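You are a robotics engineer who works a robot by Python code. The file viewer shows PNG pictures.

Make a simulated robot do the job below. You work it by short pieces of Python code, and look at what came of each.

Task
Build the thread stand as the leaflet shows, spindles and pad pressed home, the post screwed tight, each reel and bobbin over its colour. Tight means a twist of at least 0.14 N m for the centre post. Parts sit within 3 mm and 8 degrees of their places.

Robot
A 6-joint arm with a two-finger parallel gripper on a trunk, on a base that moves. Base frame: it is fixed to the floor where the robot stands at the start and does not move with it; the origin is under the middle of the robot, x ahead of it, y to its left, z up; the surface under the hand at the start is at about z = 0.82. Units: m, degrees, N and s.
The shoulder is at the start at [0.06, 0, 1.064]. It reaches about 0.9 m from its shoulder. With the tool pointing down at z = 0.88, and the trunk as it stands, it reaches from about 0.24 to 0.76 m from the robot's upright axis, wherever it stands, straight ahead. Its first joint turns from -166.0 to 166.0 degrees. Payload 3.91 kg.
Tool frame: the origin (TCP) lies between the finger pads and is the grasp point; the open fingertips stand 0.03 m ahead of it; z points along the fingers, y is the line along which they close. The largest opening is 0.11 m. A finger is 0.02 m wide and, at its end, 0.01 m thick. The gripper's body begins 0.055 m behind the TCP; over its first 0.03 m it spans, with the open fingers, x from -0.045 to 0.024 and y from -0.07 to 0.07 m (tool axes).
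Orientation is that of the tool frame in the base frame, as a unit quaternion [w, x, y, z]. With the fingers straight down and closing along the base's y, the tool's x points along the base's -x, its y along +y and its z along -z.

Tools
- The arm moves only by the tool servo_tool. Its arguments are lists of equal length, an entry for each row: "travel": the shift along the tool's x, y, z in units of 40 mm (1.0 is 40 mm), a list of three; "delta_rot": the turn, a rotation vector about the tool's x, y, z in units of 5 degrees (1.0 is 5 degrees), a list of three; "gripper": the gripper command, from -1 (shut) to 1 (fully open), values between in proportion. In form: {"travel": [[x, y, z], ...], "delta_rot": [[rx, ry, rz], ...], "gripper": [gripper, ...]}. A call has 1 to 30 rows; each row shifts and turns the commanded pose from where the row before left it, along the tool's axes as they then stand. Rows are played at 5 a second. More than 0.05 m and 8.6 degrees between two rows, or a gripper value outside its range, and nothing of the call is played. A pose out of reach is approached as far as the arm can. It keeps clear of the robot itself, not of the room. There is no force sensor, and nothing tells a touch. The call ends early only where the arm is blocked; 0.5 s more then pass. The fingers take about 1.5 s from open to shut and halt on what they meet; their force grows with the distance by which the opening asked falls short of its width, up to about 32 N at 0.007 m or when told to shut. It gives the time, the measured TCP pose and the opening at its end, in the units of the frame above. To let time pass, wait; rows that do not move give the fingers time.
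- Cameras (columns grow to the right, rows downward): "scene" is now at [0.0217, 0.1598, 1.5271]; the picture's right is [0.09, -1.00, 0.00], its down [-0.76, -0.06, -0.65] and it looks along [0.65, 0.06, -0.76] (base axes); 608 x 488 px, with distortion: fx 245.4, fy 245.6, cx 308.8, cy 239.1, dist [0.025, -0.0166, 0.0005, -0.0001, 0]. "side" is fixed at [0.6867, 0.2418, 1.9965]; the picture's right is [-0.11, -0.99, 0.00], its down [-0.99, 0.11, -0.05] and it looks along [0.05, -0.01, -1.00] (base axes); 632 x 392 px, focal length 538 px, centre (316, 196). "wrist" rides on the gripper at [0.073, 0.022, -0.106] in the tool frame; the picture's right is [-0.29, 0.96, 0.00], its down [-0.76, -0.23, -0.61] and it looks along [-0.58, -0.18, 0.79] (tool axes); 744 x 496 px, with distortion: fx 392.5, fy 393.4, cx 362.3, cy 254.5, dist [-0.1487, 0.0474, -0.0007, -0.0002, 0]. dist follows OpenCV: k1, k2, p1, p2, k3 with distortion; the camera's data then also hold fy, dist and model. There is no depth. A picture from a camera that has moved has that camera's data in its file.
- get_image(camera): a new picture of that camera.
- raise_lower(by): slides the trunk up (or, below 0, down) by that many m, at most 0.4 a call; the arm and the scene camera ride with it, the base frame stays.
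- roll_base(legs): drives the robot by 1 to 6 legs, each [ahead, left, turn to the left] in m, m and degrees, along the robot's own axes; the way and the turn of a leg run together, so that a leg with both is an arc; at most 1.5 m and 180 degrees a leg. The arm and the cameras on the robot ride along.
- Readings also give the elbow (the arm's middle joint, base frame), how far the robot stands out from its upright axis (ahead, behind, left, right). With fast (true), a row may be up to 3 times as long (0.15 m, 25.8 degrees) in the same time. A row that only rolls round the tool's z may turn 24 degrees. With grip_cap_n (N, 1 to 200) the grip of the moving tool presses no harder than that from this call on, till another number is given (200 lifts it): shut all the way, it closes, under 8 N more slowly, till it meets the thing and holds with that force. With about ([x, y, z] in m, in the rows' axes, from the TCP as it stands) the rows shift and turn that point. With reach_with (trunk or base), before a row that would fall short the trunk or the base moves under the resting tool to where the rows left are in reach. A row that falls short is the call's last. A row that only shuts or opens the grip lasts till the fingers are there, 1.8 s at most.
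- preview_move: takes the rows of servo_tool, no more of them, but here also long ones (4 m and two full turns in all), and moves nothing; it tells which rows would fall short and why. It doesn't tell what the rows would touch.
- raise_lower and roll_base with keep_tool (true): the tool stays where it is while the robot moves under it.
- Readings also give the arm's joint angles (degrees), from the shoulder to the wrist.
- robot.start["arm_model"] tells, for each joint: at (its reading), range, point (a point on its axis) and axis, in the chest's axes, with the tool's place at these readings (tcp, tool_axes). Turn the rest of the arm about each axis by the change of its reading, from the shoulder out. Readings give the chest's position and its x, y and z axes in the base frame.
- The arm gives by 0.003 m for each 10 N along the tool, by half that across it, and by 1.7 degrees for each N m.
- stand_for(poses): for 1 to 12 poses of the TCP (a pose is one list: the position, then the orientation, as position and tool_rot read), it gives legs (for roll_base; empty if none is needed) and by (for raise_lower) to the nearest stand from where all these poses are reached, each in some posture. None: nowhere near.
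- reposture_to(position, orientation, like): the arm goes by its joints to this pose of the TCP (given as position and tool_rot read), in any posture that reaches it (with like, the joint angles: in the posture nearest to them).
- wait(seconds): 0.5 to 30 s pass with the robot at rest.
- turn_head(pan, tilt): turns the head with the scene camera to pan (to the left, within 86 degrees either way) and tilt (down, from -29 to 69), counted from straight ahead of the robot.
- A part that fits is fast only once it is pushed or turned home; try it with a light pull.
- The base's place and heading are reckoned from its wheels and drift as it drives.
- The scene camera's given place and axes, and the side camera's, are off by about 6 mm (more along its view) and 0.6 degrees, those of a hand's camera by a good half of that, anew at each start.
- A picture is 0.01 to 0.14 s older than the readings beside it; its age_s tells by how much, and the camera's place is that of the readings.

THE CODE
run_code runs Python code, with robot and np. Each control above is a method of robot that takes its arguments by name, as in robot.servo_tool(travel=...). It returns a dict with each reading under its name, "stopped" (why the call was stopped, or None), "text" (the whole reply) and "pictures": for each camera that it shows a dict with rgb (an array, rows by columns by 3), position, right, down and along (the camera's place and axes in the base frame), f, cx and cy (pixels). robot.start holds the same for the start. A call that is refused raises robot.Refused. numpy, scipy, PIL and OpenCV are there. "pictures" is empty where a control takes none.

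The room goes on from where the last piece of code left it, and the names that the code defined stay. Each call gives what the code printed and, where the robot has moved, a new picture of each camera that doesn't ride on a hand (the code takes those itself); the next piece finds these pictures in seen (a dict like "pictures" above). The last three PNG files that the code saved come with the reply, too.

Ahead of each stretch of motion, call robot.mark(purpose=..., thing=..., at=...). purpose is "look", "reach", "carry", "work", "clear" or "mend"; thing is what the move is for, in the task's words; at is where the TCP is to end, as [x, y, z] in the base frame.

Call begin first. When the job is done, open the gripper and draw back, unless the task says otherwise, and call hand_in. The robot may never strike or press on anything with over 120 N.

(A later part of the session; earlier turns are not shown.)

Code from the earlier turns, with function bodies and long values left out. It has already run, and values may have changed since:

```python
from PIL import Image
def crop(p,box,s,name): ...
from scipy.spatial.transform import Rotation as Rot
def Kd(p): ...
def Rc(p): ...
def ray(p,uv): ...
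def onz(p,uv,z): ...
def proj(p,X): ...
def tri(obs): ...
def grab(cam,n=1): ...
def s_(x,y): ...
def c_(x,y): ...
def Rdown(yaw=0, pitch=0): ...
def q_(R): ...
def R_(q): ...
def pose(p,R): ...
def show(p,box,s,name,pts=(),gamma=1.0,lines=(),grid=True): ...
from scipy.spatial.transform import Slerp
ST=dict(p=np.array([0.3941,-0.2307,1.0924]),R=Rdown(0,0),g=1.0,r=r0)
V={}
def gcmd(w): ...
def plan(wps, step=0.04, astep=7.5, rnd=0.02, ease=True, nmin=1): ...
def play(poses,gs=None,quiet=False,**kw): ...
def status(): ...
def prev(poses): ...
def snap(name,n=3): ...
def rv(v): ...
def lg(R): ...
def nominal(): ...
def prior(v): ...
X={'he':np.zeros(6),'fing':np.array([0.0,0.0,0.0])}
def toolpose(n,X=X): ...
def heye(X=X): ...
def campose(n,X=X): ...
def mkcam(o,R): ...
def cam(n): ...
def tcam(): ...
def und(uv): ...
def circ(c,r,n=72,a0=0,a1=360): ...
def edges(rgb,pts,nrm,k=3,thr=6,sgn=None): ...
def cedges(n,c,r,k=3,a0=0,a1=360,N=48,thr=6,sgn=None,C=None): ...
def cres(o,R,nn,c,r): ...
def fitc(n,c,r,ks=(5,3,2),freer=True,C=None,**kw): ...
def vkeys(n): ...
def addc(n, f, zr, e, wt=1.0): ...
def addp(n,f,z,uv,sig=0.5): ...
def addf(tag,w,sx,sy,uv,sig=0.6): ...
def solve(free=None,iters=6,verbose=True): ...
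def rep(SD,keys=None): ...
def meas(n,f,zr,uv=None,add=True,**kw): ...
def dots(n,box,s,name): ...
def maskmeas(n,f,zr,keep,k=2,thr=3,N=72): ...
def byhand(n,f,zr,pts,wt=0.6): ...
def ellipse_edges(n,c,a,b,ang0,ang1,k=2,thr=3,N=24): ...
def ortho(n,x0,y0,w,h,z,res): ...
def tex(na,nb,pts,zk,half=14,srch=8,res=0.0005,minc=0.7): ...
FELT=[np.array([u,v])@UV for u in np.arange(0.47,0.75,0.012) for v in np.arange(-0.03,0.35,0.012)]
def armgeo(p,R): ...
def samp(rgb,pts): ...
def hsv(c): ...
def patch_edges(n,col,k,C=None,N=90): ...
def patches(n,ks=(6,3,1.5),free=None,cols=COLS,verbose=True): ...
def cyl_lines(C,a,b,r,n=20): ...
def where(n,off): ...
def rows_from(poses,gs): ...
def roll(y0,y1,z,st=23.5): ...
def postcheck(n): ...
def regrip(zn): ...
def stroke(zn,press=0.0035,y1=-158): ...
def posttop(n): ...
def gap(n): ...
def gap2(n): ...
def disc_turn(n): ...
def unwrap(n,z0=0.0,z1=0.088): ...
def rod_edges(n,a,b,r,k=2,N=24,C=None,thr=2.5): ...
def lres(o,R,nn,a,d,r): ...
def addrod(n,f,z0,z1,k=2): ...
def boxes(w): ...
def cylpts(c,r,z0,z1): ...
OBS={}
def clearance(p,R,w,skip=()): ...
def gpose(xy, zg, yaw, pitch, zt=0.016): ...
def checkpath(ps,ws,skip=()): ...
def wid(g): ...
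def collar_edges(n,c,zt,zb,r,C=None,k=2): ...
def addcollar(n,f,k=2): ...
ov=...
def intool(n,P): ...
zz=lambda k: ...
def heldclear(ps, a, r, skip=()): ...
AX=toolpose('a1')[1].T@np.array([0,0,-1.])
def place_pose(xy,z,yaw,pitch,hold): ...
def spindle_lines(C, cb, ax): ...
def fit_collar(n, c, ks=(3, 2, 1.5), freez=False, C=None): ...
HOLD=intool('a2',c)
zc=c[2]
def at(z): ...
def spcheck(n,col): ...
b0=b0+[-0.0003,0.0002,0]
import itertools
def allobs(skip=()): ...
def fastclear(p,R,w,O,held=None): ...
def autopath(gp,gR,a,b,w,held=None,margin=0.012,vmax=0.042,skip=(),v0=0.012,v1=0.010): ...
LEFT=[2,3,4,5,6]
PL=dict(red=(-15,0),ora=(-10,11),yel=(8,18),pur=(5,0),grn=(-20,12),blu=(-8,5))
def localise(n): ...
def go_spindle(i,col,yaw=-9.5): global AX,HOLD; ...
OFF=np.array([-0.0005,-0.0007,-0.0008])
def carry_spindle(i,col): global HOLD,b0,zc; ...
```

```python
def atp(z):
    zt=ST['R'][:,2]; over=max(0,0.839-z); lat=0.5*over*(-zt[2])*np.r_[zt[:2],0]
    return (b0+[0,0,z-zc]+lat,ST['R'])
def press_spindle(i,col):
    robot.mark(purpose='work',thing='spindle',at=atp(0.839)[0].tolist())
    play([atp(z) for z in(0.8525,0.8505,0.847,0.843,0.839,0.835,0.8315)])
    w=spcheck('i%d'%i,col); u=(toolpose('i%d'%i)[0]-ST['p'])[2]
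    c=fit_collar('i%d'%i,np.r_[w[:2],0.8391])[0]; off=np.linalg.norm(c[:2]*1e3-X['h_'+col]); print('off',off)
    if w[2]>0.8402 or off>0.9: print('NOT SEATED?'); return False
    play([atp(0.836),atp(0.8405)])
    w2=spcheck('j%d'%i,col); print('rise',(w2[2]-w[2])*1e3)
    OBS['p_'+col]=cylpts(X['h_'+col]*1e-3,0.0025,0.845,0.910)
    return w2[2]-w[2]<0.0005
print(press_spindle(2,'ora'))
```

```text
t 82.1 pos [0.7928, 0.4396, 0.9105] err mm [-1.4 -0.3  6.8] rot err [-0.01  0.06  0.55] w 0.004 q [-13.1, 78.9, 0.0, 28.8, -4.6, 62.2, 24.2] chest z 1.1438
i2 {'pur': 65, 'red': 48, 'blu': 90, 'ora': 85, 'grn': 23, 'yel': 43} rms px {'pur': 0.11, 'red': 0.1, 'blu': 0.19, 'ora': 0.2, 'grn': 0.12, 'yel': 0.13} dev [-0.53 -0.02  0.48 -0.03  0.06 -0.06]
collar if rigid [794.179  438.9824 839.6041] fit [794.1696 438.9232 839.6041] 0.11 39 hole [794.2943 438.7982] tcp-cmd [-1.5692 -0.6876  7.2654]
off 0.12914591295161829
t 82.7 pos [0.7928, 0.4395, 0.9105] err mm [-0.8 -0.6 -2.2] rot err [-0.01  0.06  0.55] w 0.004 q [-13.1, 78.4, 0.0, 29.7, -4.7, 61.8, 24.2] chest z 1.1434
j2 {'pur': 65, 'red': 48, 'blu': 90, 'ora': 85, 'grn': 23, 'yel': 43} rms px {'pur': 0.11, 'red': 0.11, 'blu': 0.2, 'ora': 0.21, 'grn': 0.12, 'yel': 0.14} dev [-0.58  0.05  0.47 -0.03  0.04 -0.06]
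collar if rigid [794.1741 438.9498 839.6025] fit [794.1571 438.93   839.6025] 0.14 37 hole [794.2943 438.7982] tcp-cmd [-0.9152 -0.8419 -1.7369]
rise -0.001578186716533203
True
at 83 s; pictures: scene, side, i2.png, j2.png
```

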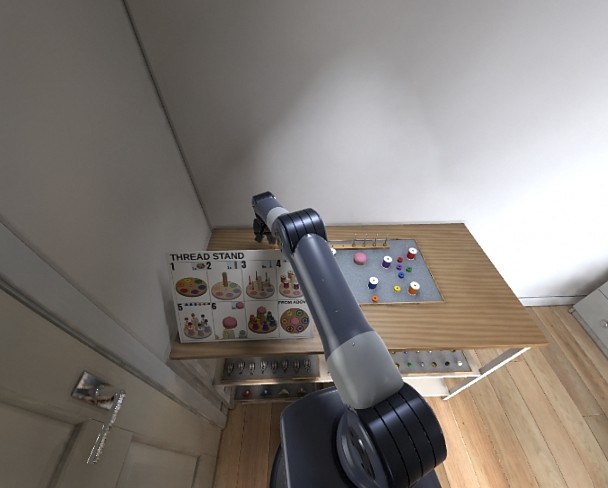

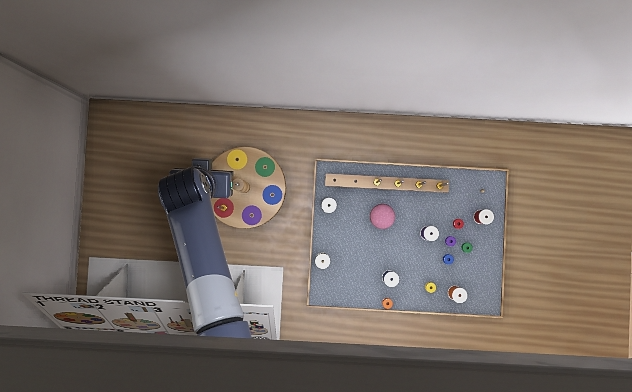

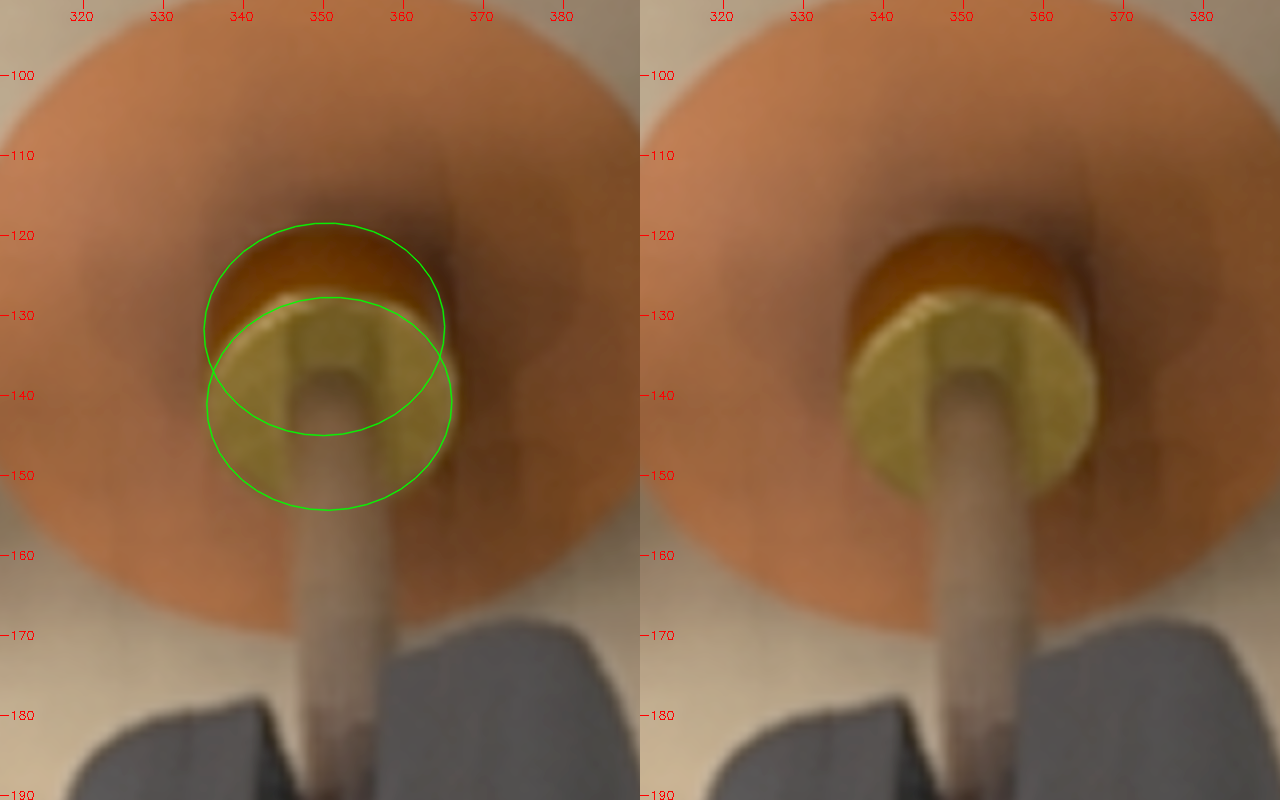

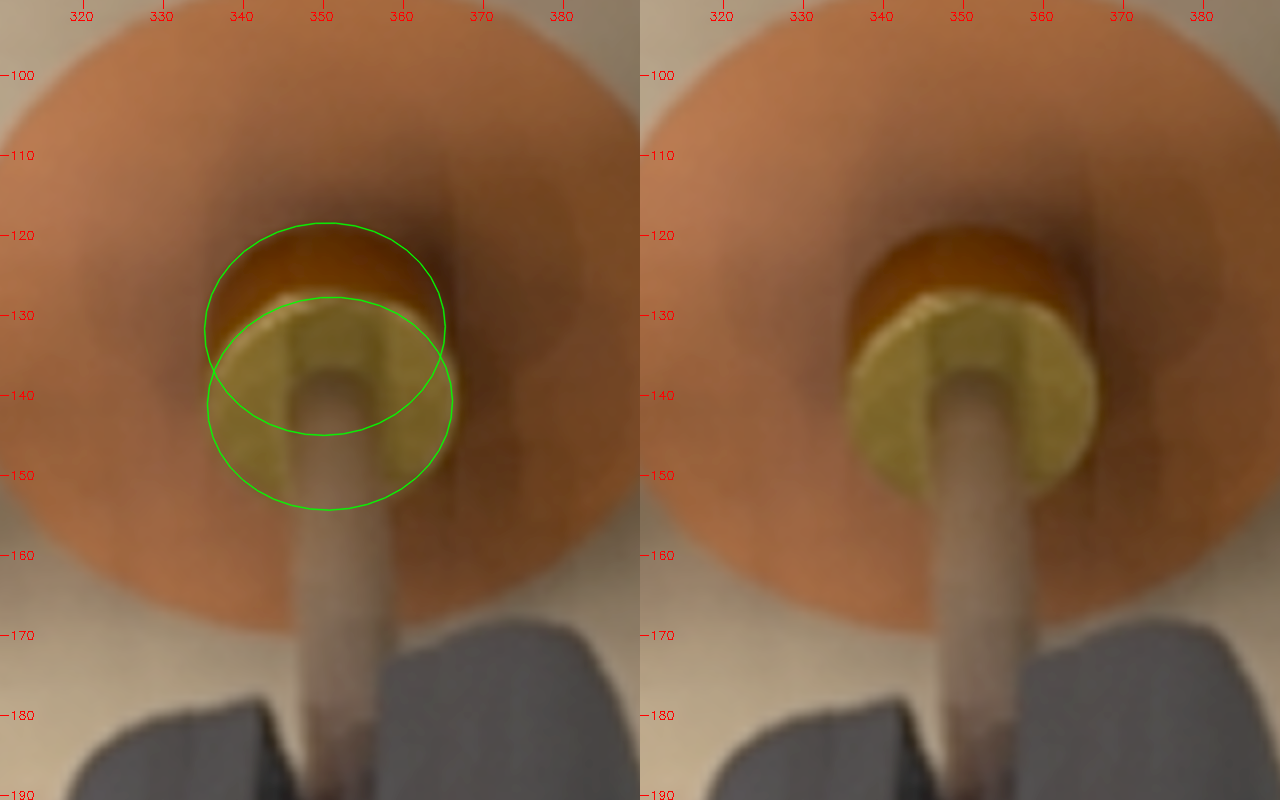

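```python
def press_spindle(i,col):
    robot.mark(purpose='work',thing='spindle',at=atp(0.839)[0].tolist())
    play([atp(z) for z in(0.8525,0.8505,0.847,0.843,0.839,0.835,0.8315)])
    w=spcheck('i%d'%i,col)
    c=fit_collar('i%d'%i,np.r_[w[:2],0.8391])[0]; off=np.linalg.norm(c[:2]*1e3-X['h_'+col]); print('off',off)
    if w[2]>0.8402 or off>0.9: print('NOT SEATED?'); return False
    play([atp(0.836),atp(w[2]+0.0016)])
    w2=spcheck('j%d'%i,col); print('rise',(w2[2]-w[2])*1e3)
    OBS['p_'+col]=cylpts(X['h_'+col]*1e-3,0.0025,0.845,0.910)
    return w2[2]-w[2]<0.0005
go_spindle(3,'yel',yaw=-12)
assert abs(HOLD[1])<0.001
carry_spindle(3,'yel')
```

```text
path 0.448 h 0.11 0.04 0.02 rows 14 end clear 0.0074 0.0079 goal (0.0077, 's3', 7) (np.float64(0.603), 0.142)
t 87.2 pos [0.7458, 0.0995, 0.9107] err mm [ 0.8 -0.3  0.7] rot err [-0.4  -0.35  0.32] w 0.022 q [17.6, 68.8, 0.0, 52.0, 2.6, 41.0, -7.9] chest z 1.1436
w5 p3 tex 53
w1 p3 tex 39
a1 p3 tex 18
w4 p3 tex 48
p3 dev [-1.08  0.08 -0.63  0.08  0.07 -0.04] sd [0.06 0.02 0.05 0.01 0.03 0.01] tcp-cmd [-0.19 -0.8  -0.07]
collar [749.596   98.1344 838.5566] 0.18 36 [749.3632  98.0959] hold [17.7601  0.4269 69.3112] [0.3132 0.0046 0.9497]
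path 0.34 h 0.025 0.025 0 rows 12 end clear 0.0152 0.0152 goal (0.0259, 'post', 0) (np.float64(0.662), 0.042)
t 88.0 pos [0.7454, 0.0996, 0.9101] err mm [ 0.4 -0.2  0.1] rot err [-0.39 -0.13  0.43] w 0.0042 q [17.6, 68.9, 0.0, 52.0, 2.5, 41.0, -7.9] chest z 1.1436
t 91.0 pos [0.8282, 0.3908, 0.9246] err mm [-0.5  0.6 -2.1] rot err [-0.05 -0.    0.35] w 0.0042 q [-7.5, 77.5, 0.0, 30.1, 0.5, 54.3, -1.3] chest z 1.1437
h3 {'ora': 43, 'grn': 50, 'yel': 41} rms px {'ora': 0.13, 'grn': 0.11, 'yel': 0.16} dev [-0.06 -0.49  0.6  -0.04  0.05 -0.09]
rigid [831.8348 391.4447 853.8977] fit [831.4232 392.2641 853.8977] 0.54 31 shift in hand [ 0.2754  0.8701 -0.0892] hole [832.6338 390.1406] axis [-0.0068  0.0034 -1.    ] tcp-cmd [-1.1677  0.6203 -1.3941]
at 91 s; pictures: scene, side, p3.png, h3.png
```

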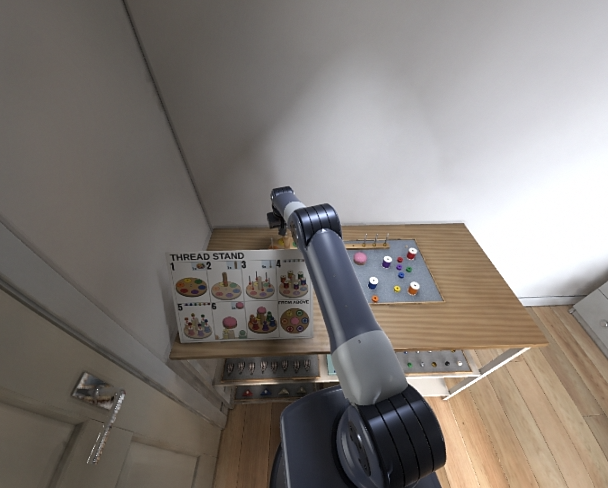

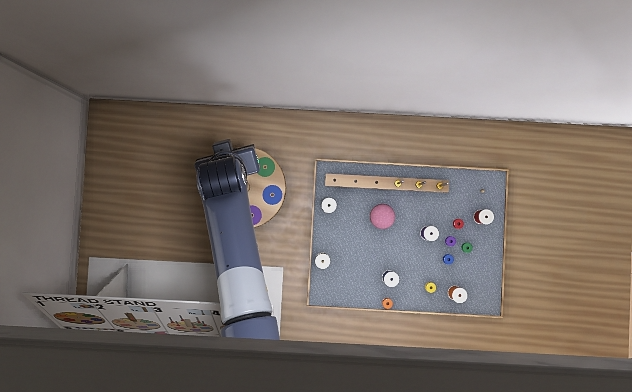

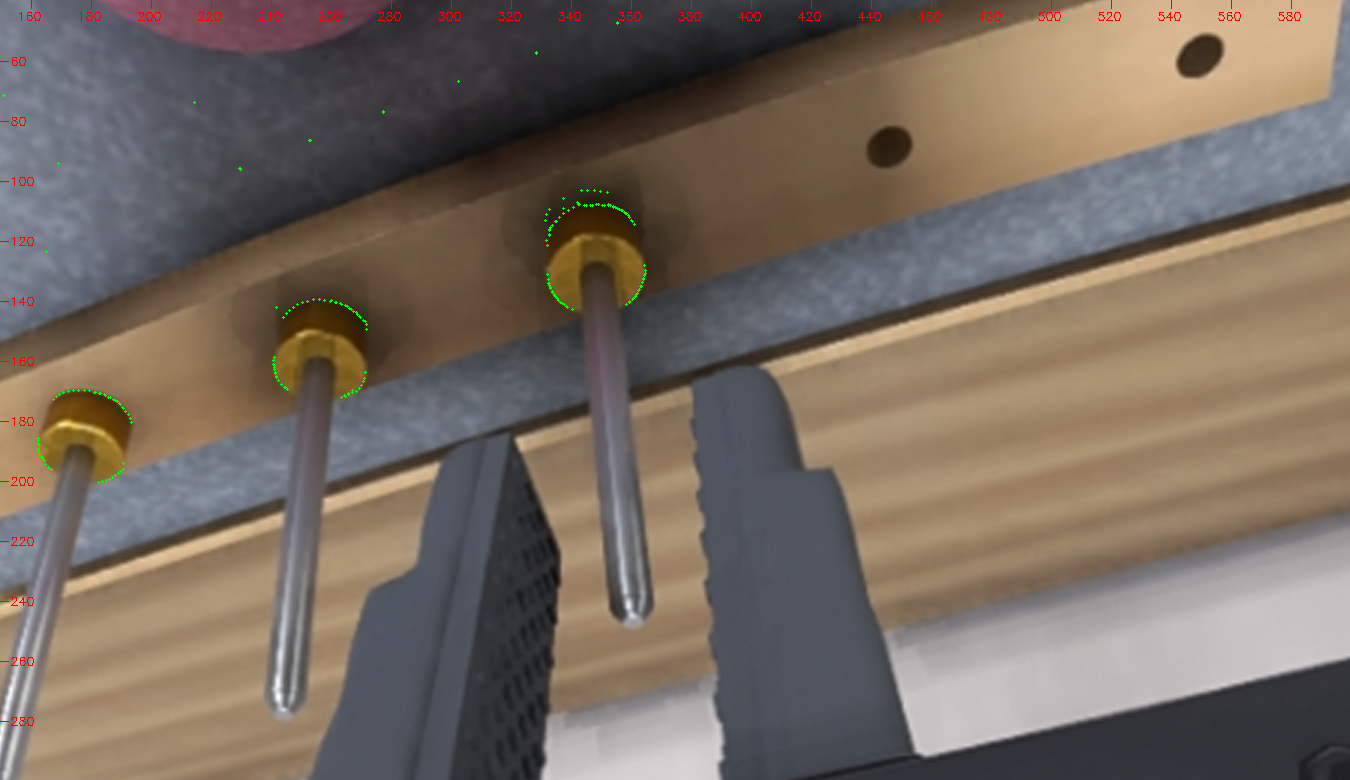

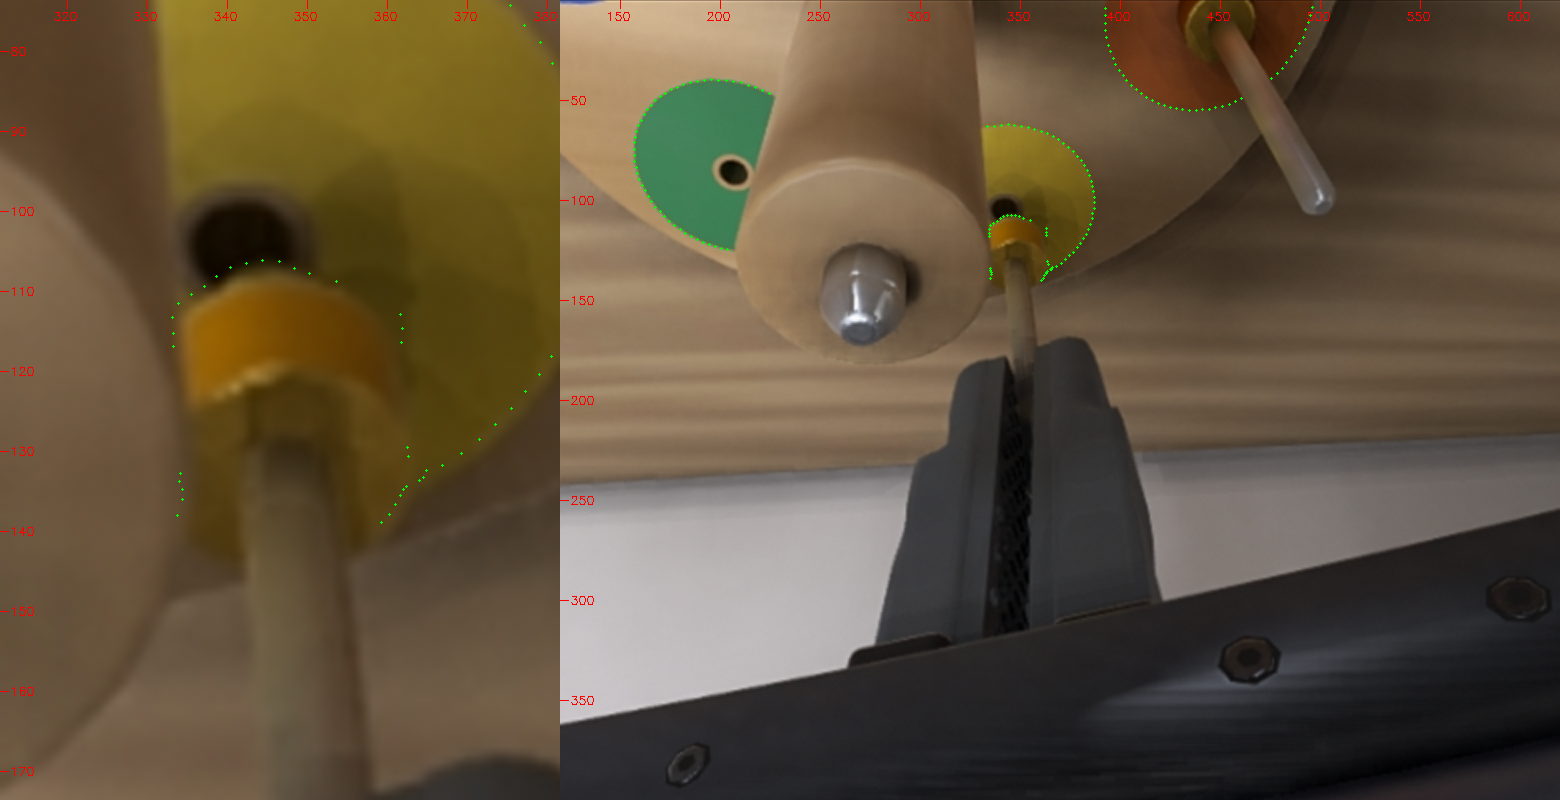

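```python
H0=np.array([0.0177601,0,0.0693112]); n='h3'; T=tcam()
ims=[show(V['p3'],(322,95,376,175),8,None,lines=spindle_lines(T,H0+[0,0.0004269,0],AX)[:2]+spindle_lines(T,H0+[0,0.0004269,0],AX)[3:],gamma=0.7),
     show(V[n],(322,95,376,175),8,None,lines=spindle_lines(T,H0,AX)[:2]+spindle_lines(T,H0,AX)[3:],gamma=0.7),show(V[n],(322,95,376,175),8,None,gamma=0.7)]
Image.fromarray(np.hstack(ims)).save('a.png')
```

```text
at 91 s; pictures: a.png
```

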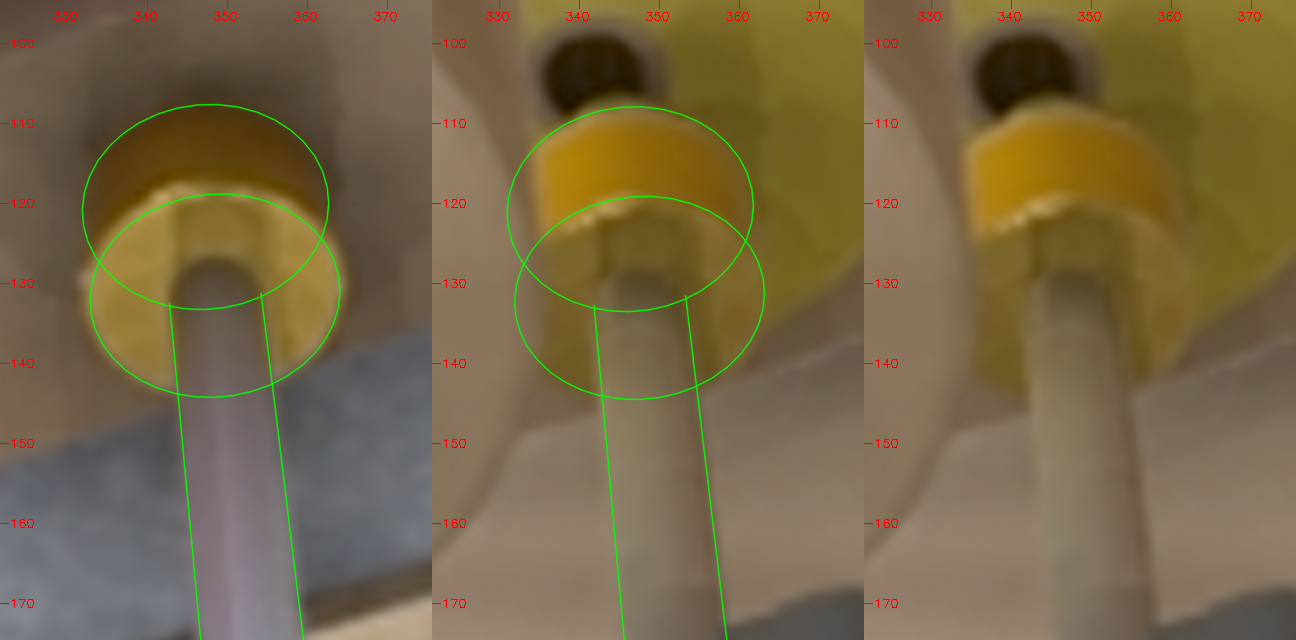

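```python
tR=toolpose('h3')[1]; HOLD=H0+tR.T@np.array([0.00055,0.00008,0]); c=where('h3',HOLD); zc=c[2]; b0=ST['p']+np.r_[X['h_yel']*1e-3-c[:2],0]
play([atp(0.853),atp(0.8515)]); snap('h3b'); patches('h3b'); c=where('h3b',HOLD); print(c*1e3,X['h_yel'])
zc0=zc; b0=ST['p']+np.r_[X['h_yel']*1e-3-c[:2],0]; zc=c[2]
def press_spindle(i,col,zs=(0.8525,0.8505,0.847,0.843,0.839,0.835,0.8315)):
    robot.mark(purpose='work',thing='spindle',at=atp(0.839)[0].tolist())
    play([atp(z) for z in zs])
    w=spcheck('i%d'%i,col); off=np.linalg.norm(w[:2]*1e3-X['h_'+col]); print('off',off)
    if w[2]>0.8402 or w[2]<0.8375 or off>1.0: print('NOT SEATED?'); return False
    play([atp(0.836),atp(w[2]+0.0016)])
    w2=spcheck('j%d'%i,col); print('rise',(w2[2]-w[2])*1e3)
    OBS['p_'+col]=cylpts(X['h_'+col]*1e-3,0.0025,0.845,0.910)
    return w2[2]-w[2]<0.0005
assert np.linalg.norm(c[:2]*1e3-X['h_yel'])<1.2
print(press_spindle(3,'yel',(0.850,0.847,0.843,0.839,0.835,0.8315)))
```

```text
t 91.8 pos [0.8287, 0.3888, 0.9229] err mm [-0.2 -0.  -1.4] rot err [-0.03 -0.    0.24] w 0.0042 q [-7.3, 77.8, 0.0, 29.9, 0.5, 54.2, -1.5] chest z 1.1437
h3b {'ora': 42, 'grn': 53, 'yel': 44} rms px {'ora': 0.16, 'grn': 0.11, 'yel': 0.26} dev [-0.29 -0.42  0.27 -0.04  0.06 -0.03]
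[833.1363 389.3904 851.2476] [832.6338 390.1406]
t 93.2 pos [0.8288, 0.3897, 0.9103] err mm [-0.7 -0.   5.7] rot err [ 0.08 -0.11  0.37] w 0.0042 q [-7.4, 79.4, 0.0, 29.1, 0.4, 53.3, -1.4] chest z 1.1444
i3 {'blu': 18, 'ora': 48, 'grn': 52, 'yel': 45} rms px {'blu': 0.14, 'ora': 0.16, 'grn': 0.1, 'yel': 0.12} dev [-0.51 -0.48 -0.83 -0.04 -0.03 -0.06]
collar if rigid [833.4844 390.2634 838.1129] fit [833.6079 390.2331 838.1129] 0.19 24 hole [832.6338 390.1406] tcp-cmd [-1.1036 -0.1602  4.9527]
off 0.8593360291348119
t 93.8 pos [0.8287, 0.3897, 0.9103] err mm [ 0.3  0.1 -2.5] rot err [ 0.08 -0.22  0.37] w 0.0042 q [-7.4, 78.9, 0.0, 30.0, 0.4, 52.8, -1.4] chest z 1.1435
j3 {'blu': 18, 'ora': 48, 'grn': 52, 'yel': 45} rms px {'blu': 0.14, 'ora': 0.16, 'grn': 0.11, 'yel': 0.13} dev [-0.5  -0.42 -0.81 -0.07  0.01 -0.05]
collar if rigid [833.4902 390.266  838.1246] fit [833.5687 390.2612 838.1246] 0.16 23 hole [832.6338 390.1406] tcp-cmd [-0.0856  0.0101 -3.2541]
rise 0.011693527178890939
True
at 94 s; pictures: scene, side, i3.png, j3.png
```

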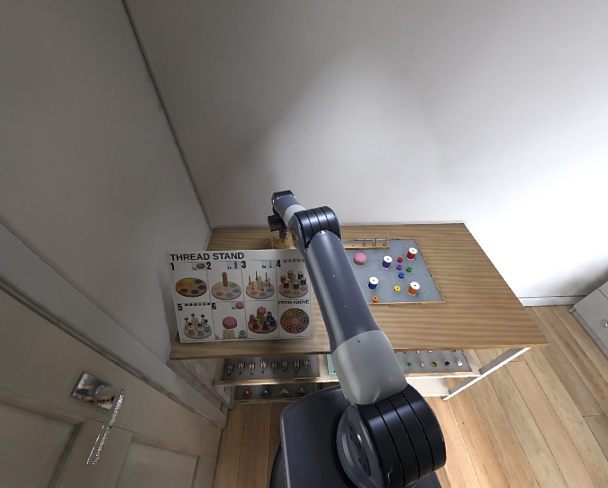

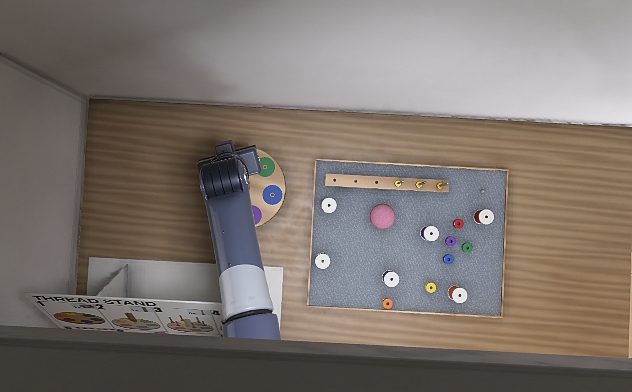

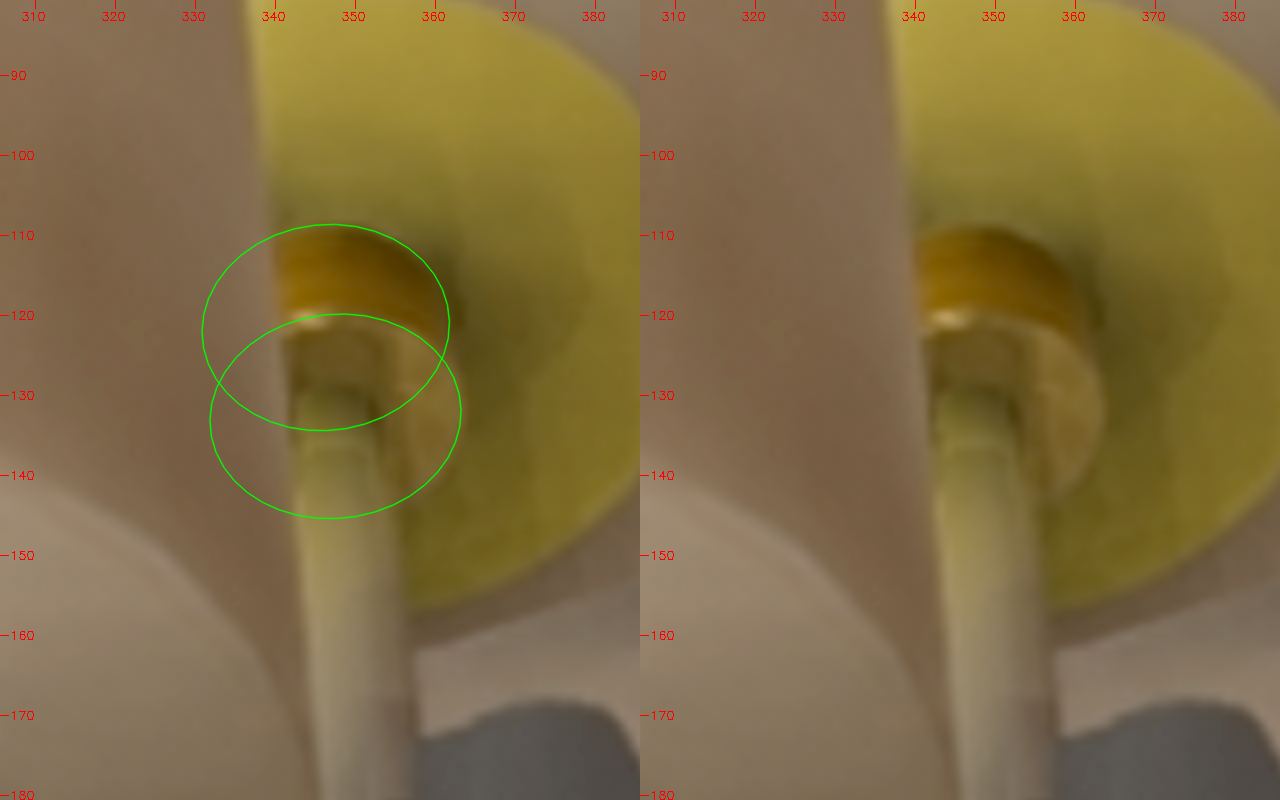

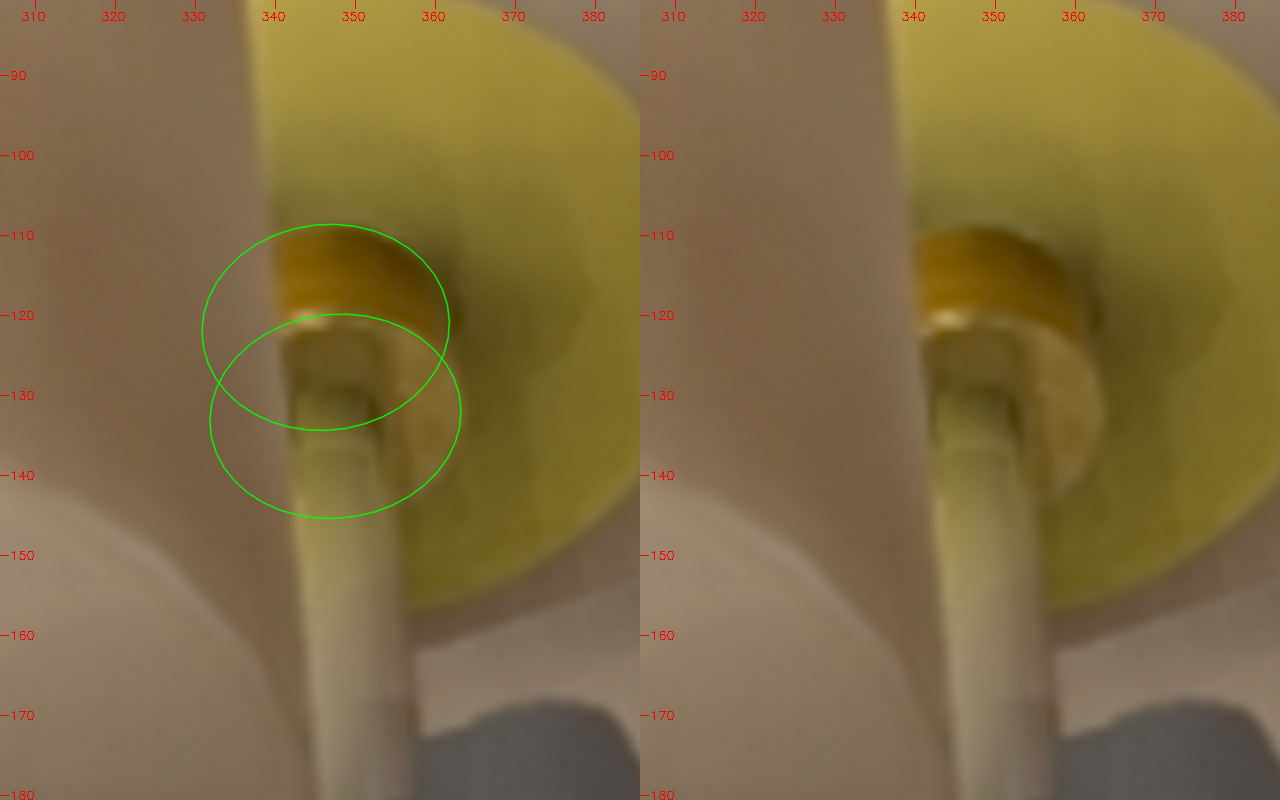

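```python
def carry_spindle(i,col):
    global HOLD,AX,b0,zc
    play([(ST['p'],ST['R'])],-1)
    LEFT.remove(i); del OBS['s%d'%i]
    n='c%d'%i; snap(n); localise(n)
    c,rms,k=fit_collar(n,np.r_[X['s%d'%i],X['zr_colb'][0]]*1e-3); H=intool(n,c); print('closed: collar',c*1e3,rms,k,'hold',H*1e3,'before',HOLD*1e3)
    assert np.linalg.norm(H-HOLD)<0.002
    HOLD=H; HOLD[1]=0; AX=toolpose(n)[1].T@np.array([0,0,-1.])
    hp,hR=place_pose(X['h_'+col]*1e-3,0.8535,*PL[col],HOLD)
    held=[(HOLD-0.008*AX,AX,0.02,0.007),(HOLD-0.07*AX,AX,0.07,0.0025)]
    ps=autopath(hp,hR,0.02,0.01,0.005,held,margin=0.014,v0=0.008)
    robot.mark(purpose='carry',thing='spindle',at=(hp-[0,0,0.015]).tolist())
    play(ps); n='h%d'%i; snap(n); patches(n)
    w=where(n,HOLD); c,rms,k=fit_collar(n,w); H2=intool(n,c)
    print('rigid',w*1e3,'fit',c*1e3,rms,k,'shift in hand',(H2-HOLD)*1e3,'hole',X['h_'+col],'axis',toolpose(n)[1]@AX,'tcp-cmd',(toolpose(n)[0]-ST['p'])*1e3)
    c=0.5*(c+w); HOLD=intool(n,c); b0=ST['p']+np.r_[X['h_'+col]*1e-3-c[:2],0]; zc=c[2]
    u=proj(cam(n),c); a=dots(n,(u[0]-35,u[1]-45,u[0]+35,u[1]+55),8,None); b=dots(n,(120,0,620,400),2,None); Image.fromarray(np.hstack([a,b])).save(n+'.png')
    return np.linalg.norm(H2-HOLD)*2e3
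go_spindle(4,'pur',yaw=-12)
assert abs(HOLD[1])<0.001
carry_spindle(4,'pur')
```

```text
path 0.417 h 0.04 0.025 0 rows 13 end clear 0.0085 0.0083 goal (0.0079, 's4', 7) (np.float64(0.678), 0.15)
t 97.5 pos [0.7424, 0.0553, 0.9107] err mm [ 0.1  1.  -0.1] rot err [-0.13 -0.1   0.29] w 0.0221 q [20.8, 82.3, 0.0, 20.9, 0.0, 76.6, -9.4] chest z 1.1441
w5 p4 tex 75
w1 p4 tex 60
a1 p4 tex 22
w4 p4 tex 72
p4 dev [-0.72 -0.95 -0.05  0.02  0.06  0.02] sd [0.06 0.02 0.05 0.02 0.04 0.01] tcp-cmd [-0.13 -0.93 -0.55]
collar [741.7793  53.7866 838.5566] 0.12 35 [741.7504  53.65  ] hold [ 0.5156  0.3158 71.6943] [0.0015 0.0004 1.    ]
t 98.3 pos [0.7424, 0.0552, 0.9105] err mm [ 0.1  0.9 -0.3] rot err [-0.01 -0.11  0.29] w 0.0042 q [20.9, 82.4, 0.0, 20.7, 0.0, 76.7, -9.4] chest z 1.1441
w5 c4 tex 77
w1 c4 tex 62
a1 c4 tex 23
w4 c4 tex 74
c4 dev [-0.79 -1.1   0.01 -0.02  0.1   0.03] sd [0.06 0.03 0.05 0.02 0.04 0.01] tcp-cmd [-0.16 -1.16 -0.68]
closed: collar [741.6729  53.1814 838.5566] 0.16 34 hold [ 0.4356 -0.0945 71.5661] before [ 0.5156  0.3158 71.6943]
path 0.365 h 0.04 0.025 0.02 rows 13 end clear 0.0152 0.0152 goal (0.0331, 'post', 0) (np.float64(0.606), 0.058)
t 101.5 pos [0.7104, 0.3743, 0.9254] err mm [-0.5  1.2 -0.5] rot err [-0.22 -0.12  0.04] w 0.0042 q [-7.4, 66.6, 0.0, 51.6, -0.2, 61.6, 2.2] chest z 1.1436
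h4 {'pur': 74, 'red': 86, 'blu': 57, 'ora': 74, 'yel': 12} rms px {'pur': 0.1, 'red': 0.1, 'blu': 0.12, 'ora': 0.12, 'yel': 0.27} dev [-0.39 -0.73 -0.65 -0.02  0.08 -0.06]
rigid [709.3899 373.0691 852.8843] fit [709.2345 373.1201 852.8843] 0.14 34 shift in hand [ 0.1504  0.0644 -0.0003] hole [709.9431 372.3446] axis [ 0.0002 -0.0035 -1.    ] tcp-cmd [-1.0933  0.274  -1.4161]
at 101 s; pictures: scene, side, p4.png, h4.png
```

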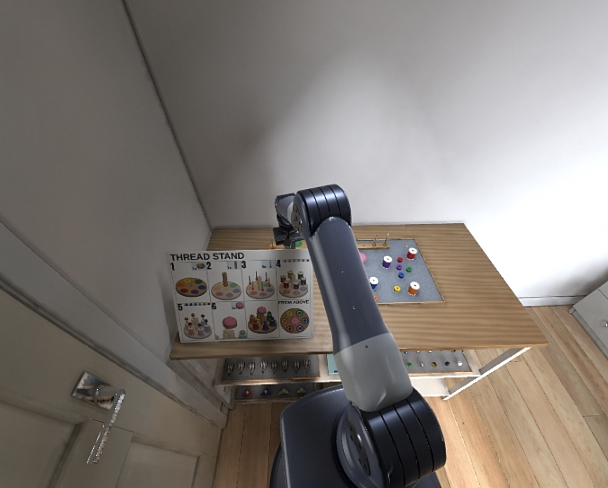

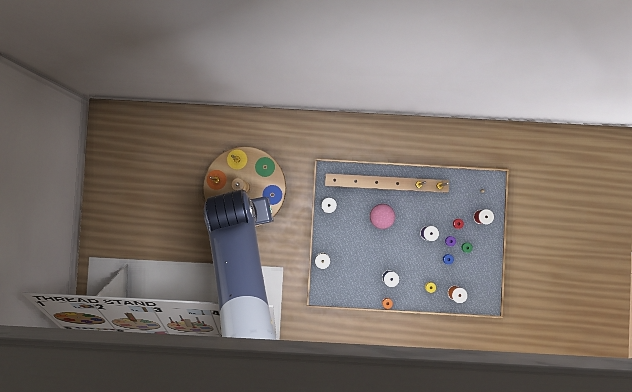

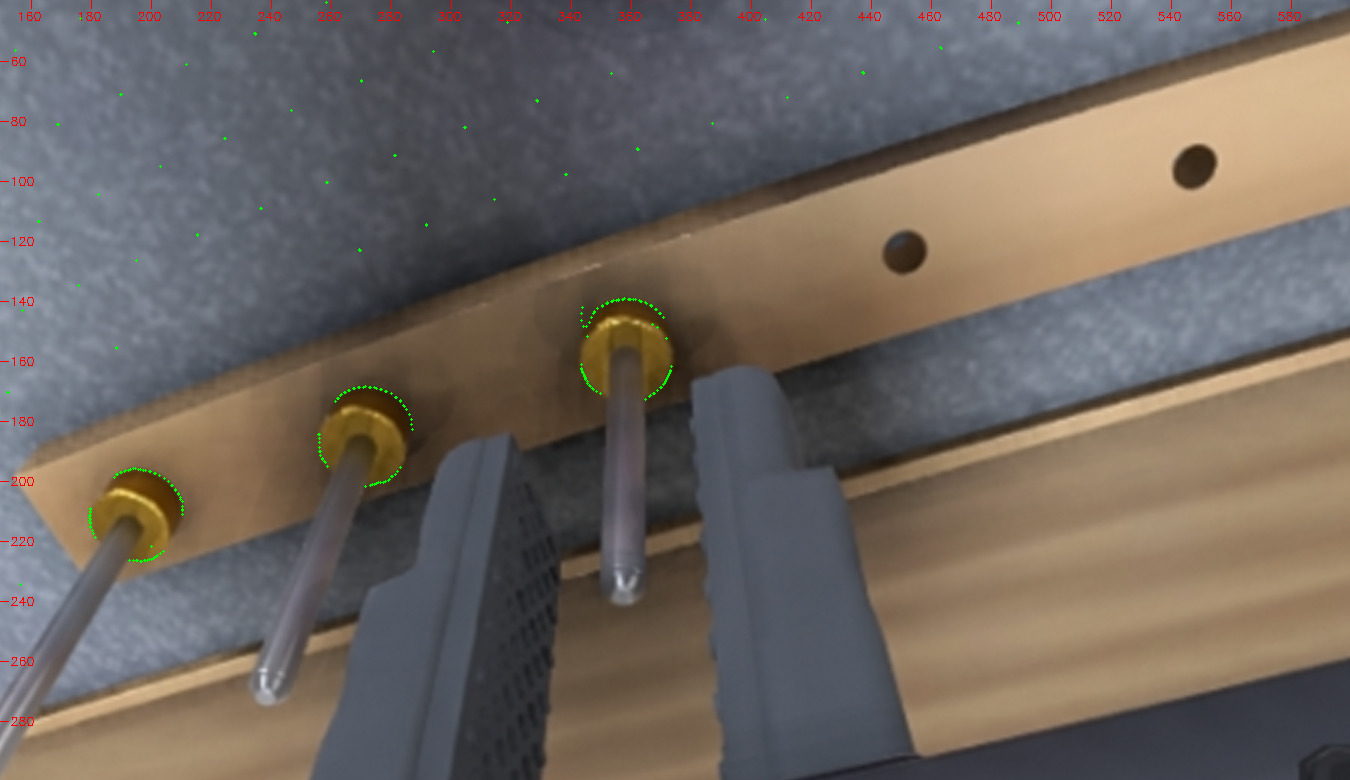

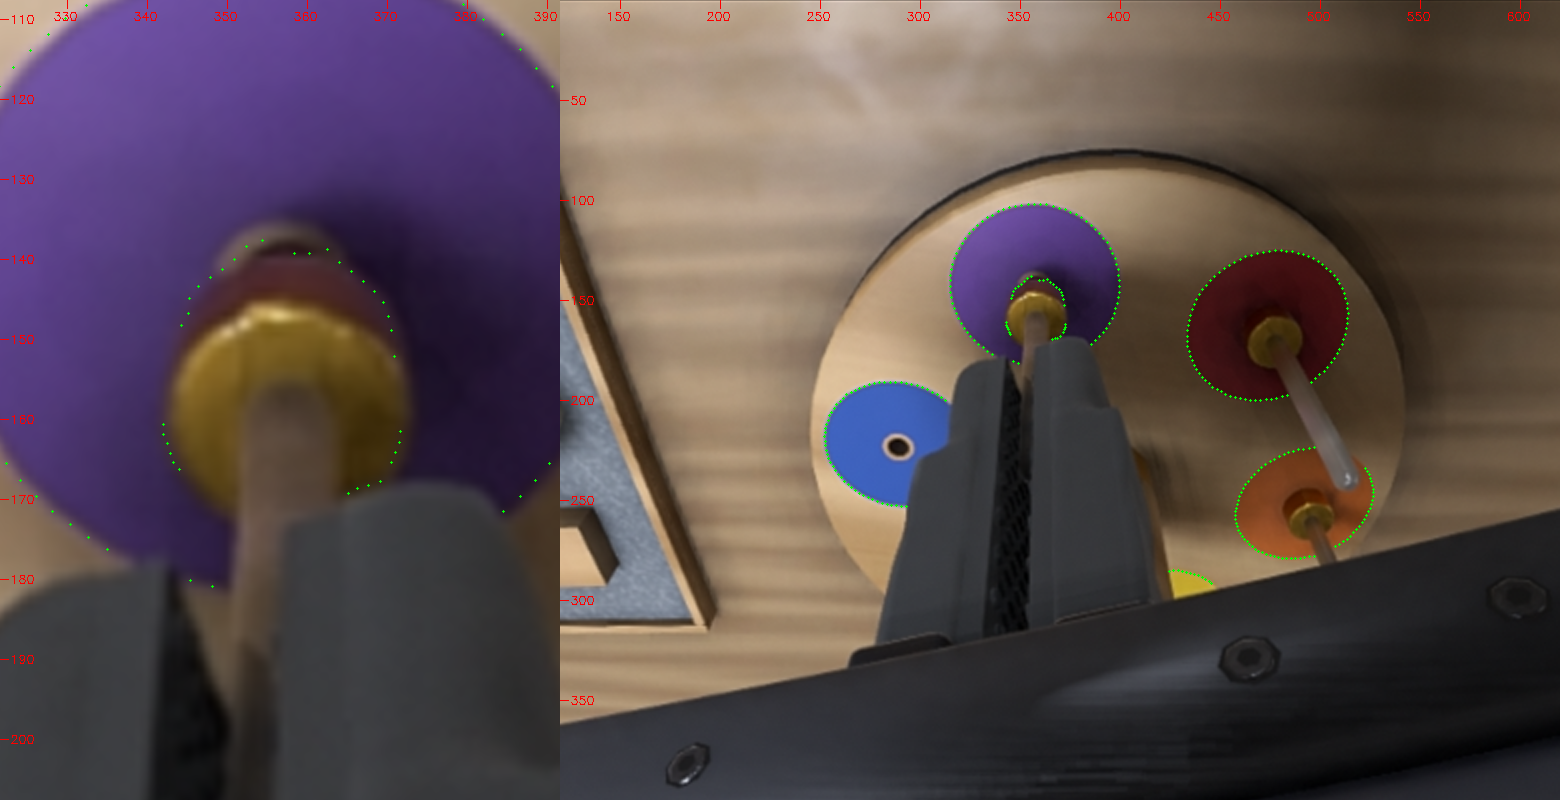

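```python
def soften(g=0.75):
    global b0
    b0=ST['p']+g*(b0-ST['p'])
ZS=(0.852,0.8502,0.847,0.843,0.839,0.835,0.8315)
soften(); ok=press_spindle(4,'pur',ZS); print(ok); assert ok
go_spindle(5,'blu',yaw=-15)
assert abs(HOLD[1])<0.001
print(carry_spindle(5,'blu'))
```

```text
t 103.0 pos [0.7101, 0.3725, 0.9111] err mm [-1.3 -0.   6.6] rot err [-0.1  -0.23  0.04] w 0.0042 q [-7.3, 68.3, 0.0, 51.0, 0.0, 60.4, 2.0] chest z 1.1458
i4 {'pur': 67, 'red': 86, 'blu': 57, 'ora': 39} rms px {'pur': 0.11, 'red': 0.12, 'blu': 0.12, 'ora': 0.14} dev [ 0.1   0.13  0.52 -0.    0.01 -0.05]
collar if rigid [710.2717 372.4363 839.0071] fit [710.1266 372.4123 839.0071] 0.13 35 hole [709.9431 372.3446] tcp-cmd [-0.8237  0.0331  6.0925]
off 0.3411984721096427
t 103.6 pos [0.7102, 0.3725, 0.9111] err mm [-1.2 -0.  -2.5] rot err [ 0.   -0.11  0.04] w 0.0042 q [-7.3, 68.0, 0.0, 51.4, 0.0, 60.3, 2.0] chest z 1.1433
j4 {'pur': 67, 'red': 86, 'blu': 58, 'ora': 40} rms px {'pur': 0.1, 'red': 0.12, 'blu': 0.14, 'ora': 0.24} dev [ 0.2   0.06  0.63 -0.02 -0.02 -0.04]
collar if rigid [710.3501 372.438  839.022 ] fit [710.1529 372.3696 839.022 ] 0.16 35 hole [709.9431 372.3446] tcp-cmd [-0.7257 -0.0272 -2.9997]
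rise 0.01491116605800702
True
path 0.433 h 0.04 0.025 0 rows 14 end clear 0.0087 0.0083 goal (0.0079, 's5', 7) (np.float64(0.669), 0.18)
t 107.5 pos [0.7342, 0.0103, 0.9102] err mm [ 1.  -0.  -0.5] rot err [-0.28 -0.05  0.16] w 0.0218 q [24.7, 80.2, 0.0, 25.4, 0.7, 69.1, -10.3] chest z 1.1426
w5 p5 tex 61
w1 p5 tex 48
a1 p5 tex 10
w4 p5 tex 56
p5 dev [-0.87 -0.86 -0.56  0.02  0.02 -0.05] sd [0.06 0.03 0.05 0.02 0.04 0.01] tcp-cmd [ 0.64 -1.18 -0.75]
collar [734.0751   9.3814 838.5566] 0.19 36 [734.046    9.2509] hold [ 6.1835  0.5591 71.1661] [0.0889 0.0037 0.996 ]
t 108.2 pos [0.7342, 0.0104, 0.9104] err mm [ 1.   0.1 -0.3] rot err [-0.28 -0.05  0.16] w 0.0038 q [24.7, 80.3, 0.0, 25.3, 0.7, 69.3, -10.3] chest z 1.1426
w5 c5 tex 61
w1 c5 tex 47
a1 c5 tex 10
w4 c5 tex 55
c5 dev [-0.89 -0.83 -0.64  0.02  0.06 -0.05] sd [0.06 0.03 0.06 0.02 0.04 0.01] tcp-cmd [ 0.65 -1.08 -0.64]
closed: collar [733.927    8.8937 838.5566] 0.17 37 hold [ 6.1134 -0.0362 71.277 ] before [ 6.1835  0.5591 71.1661]
path 0.355 h 0.025 0.025 0.02 rows 12 end clear 0.0152 0.0152 goal (0.0256, 'post', 5) (np.float64(0.622), 0.062)
t 111.1 pos [0.7475, 0.3247, 0.9246] err mm [-1.2  0.3 -1.2] rot err [ 0.11 -0.06  0.2 ] w 0.0038 q [-2.9, 69.1, 0.0, 46.4, -0.9, 59.5, 11.0] chest z 1.1444
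h5 {'pur': 43, 'red': 44, 'blu': 81, 'ora': 86, 'grn': 54, 'yel': 19} rms px {'pur': 0.13, 'red': 0.12, 'blu': 0.14, 'ora': 0.18, 'grn': 0.11, 'yel': 0.17} dev [-0.25 -0.19  0.07 -0.02 -0.05 -0.1 ]
rigid [747.4345 324.9534 853.2169] fit [747.5033 324.7832 853.2169] 0.32 34 shift in hand [-0.0913 -0.159   0.0078] hole [748.3318 323.6431] axis [ 0.0009  0.0055 -1.    ] tcp-cmd [-1.4633  0.4865 -1.0833]
0.1835757287923107
at 111 s; pictures: scene, side, j4.png, p5.png, h5.png
```

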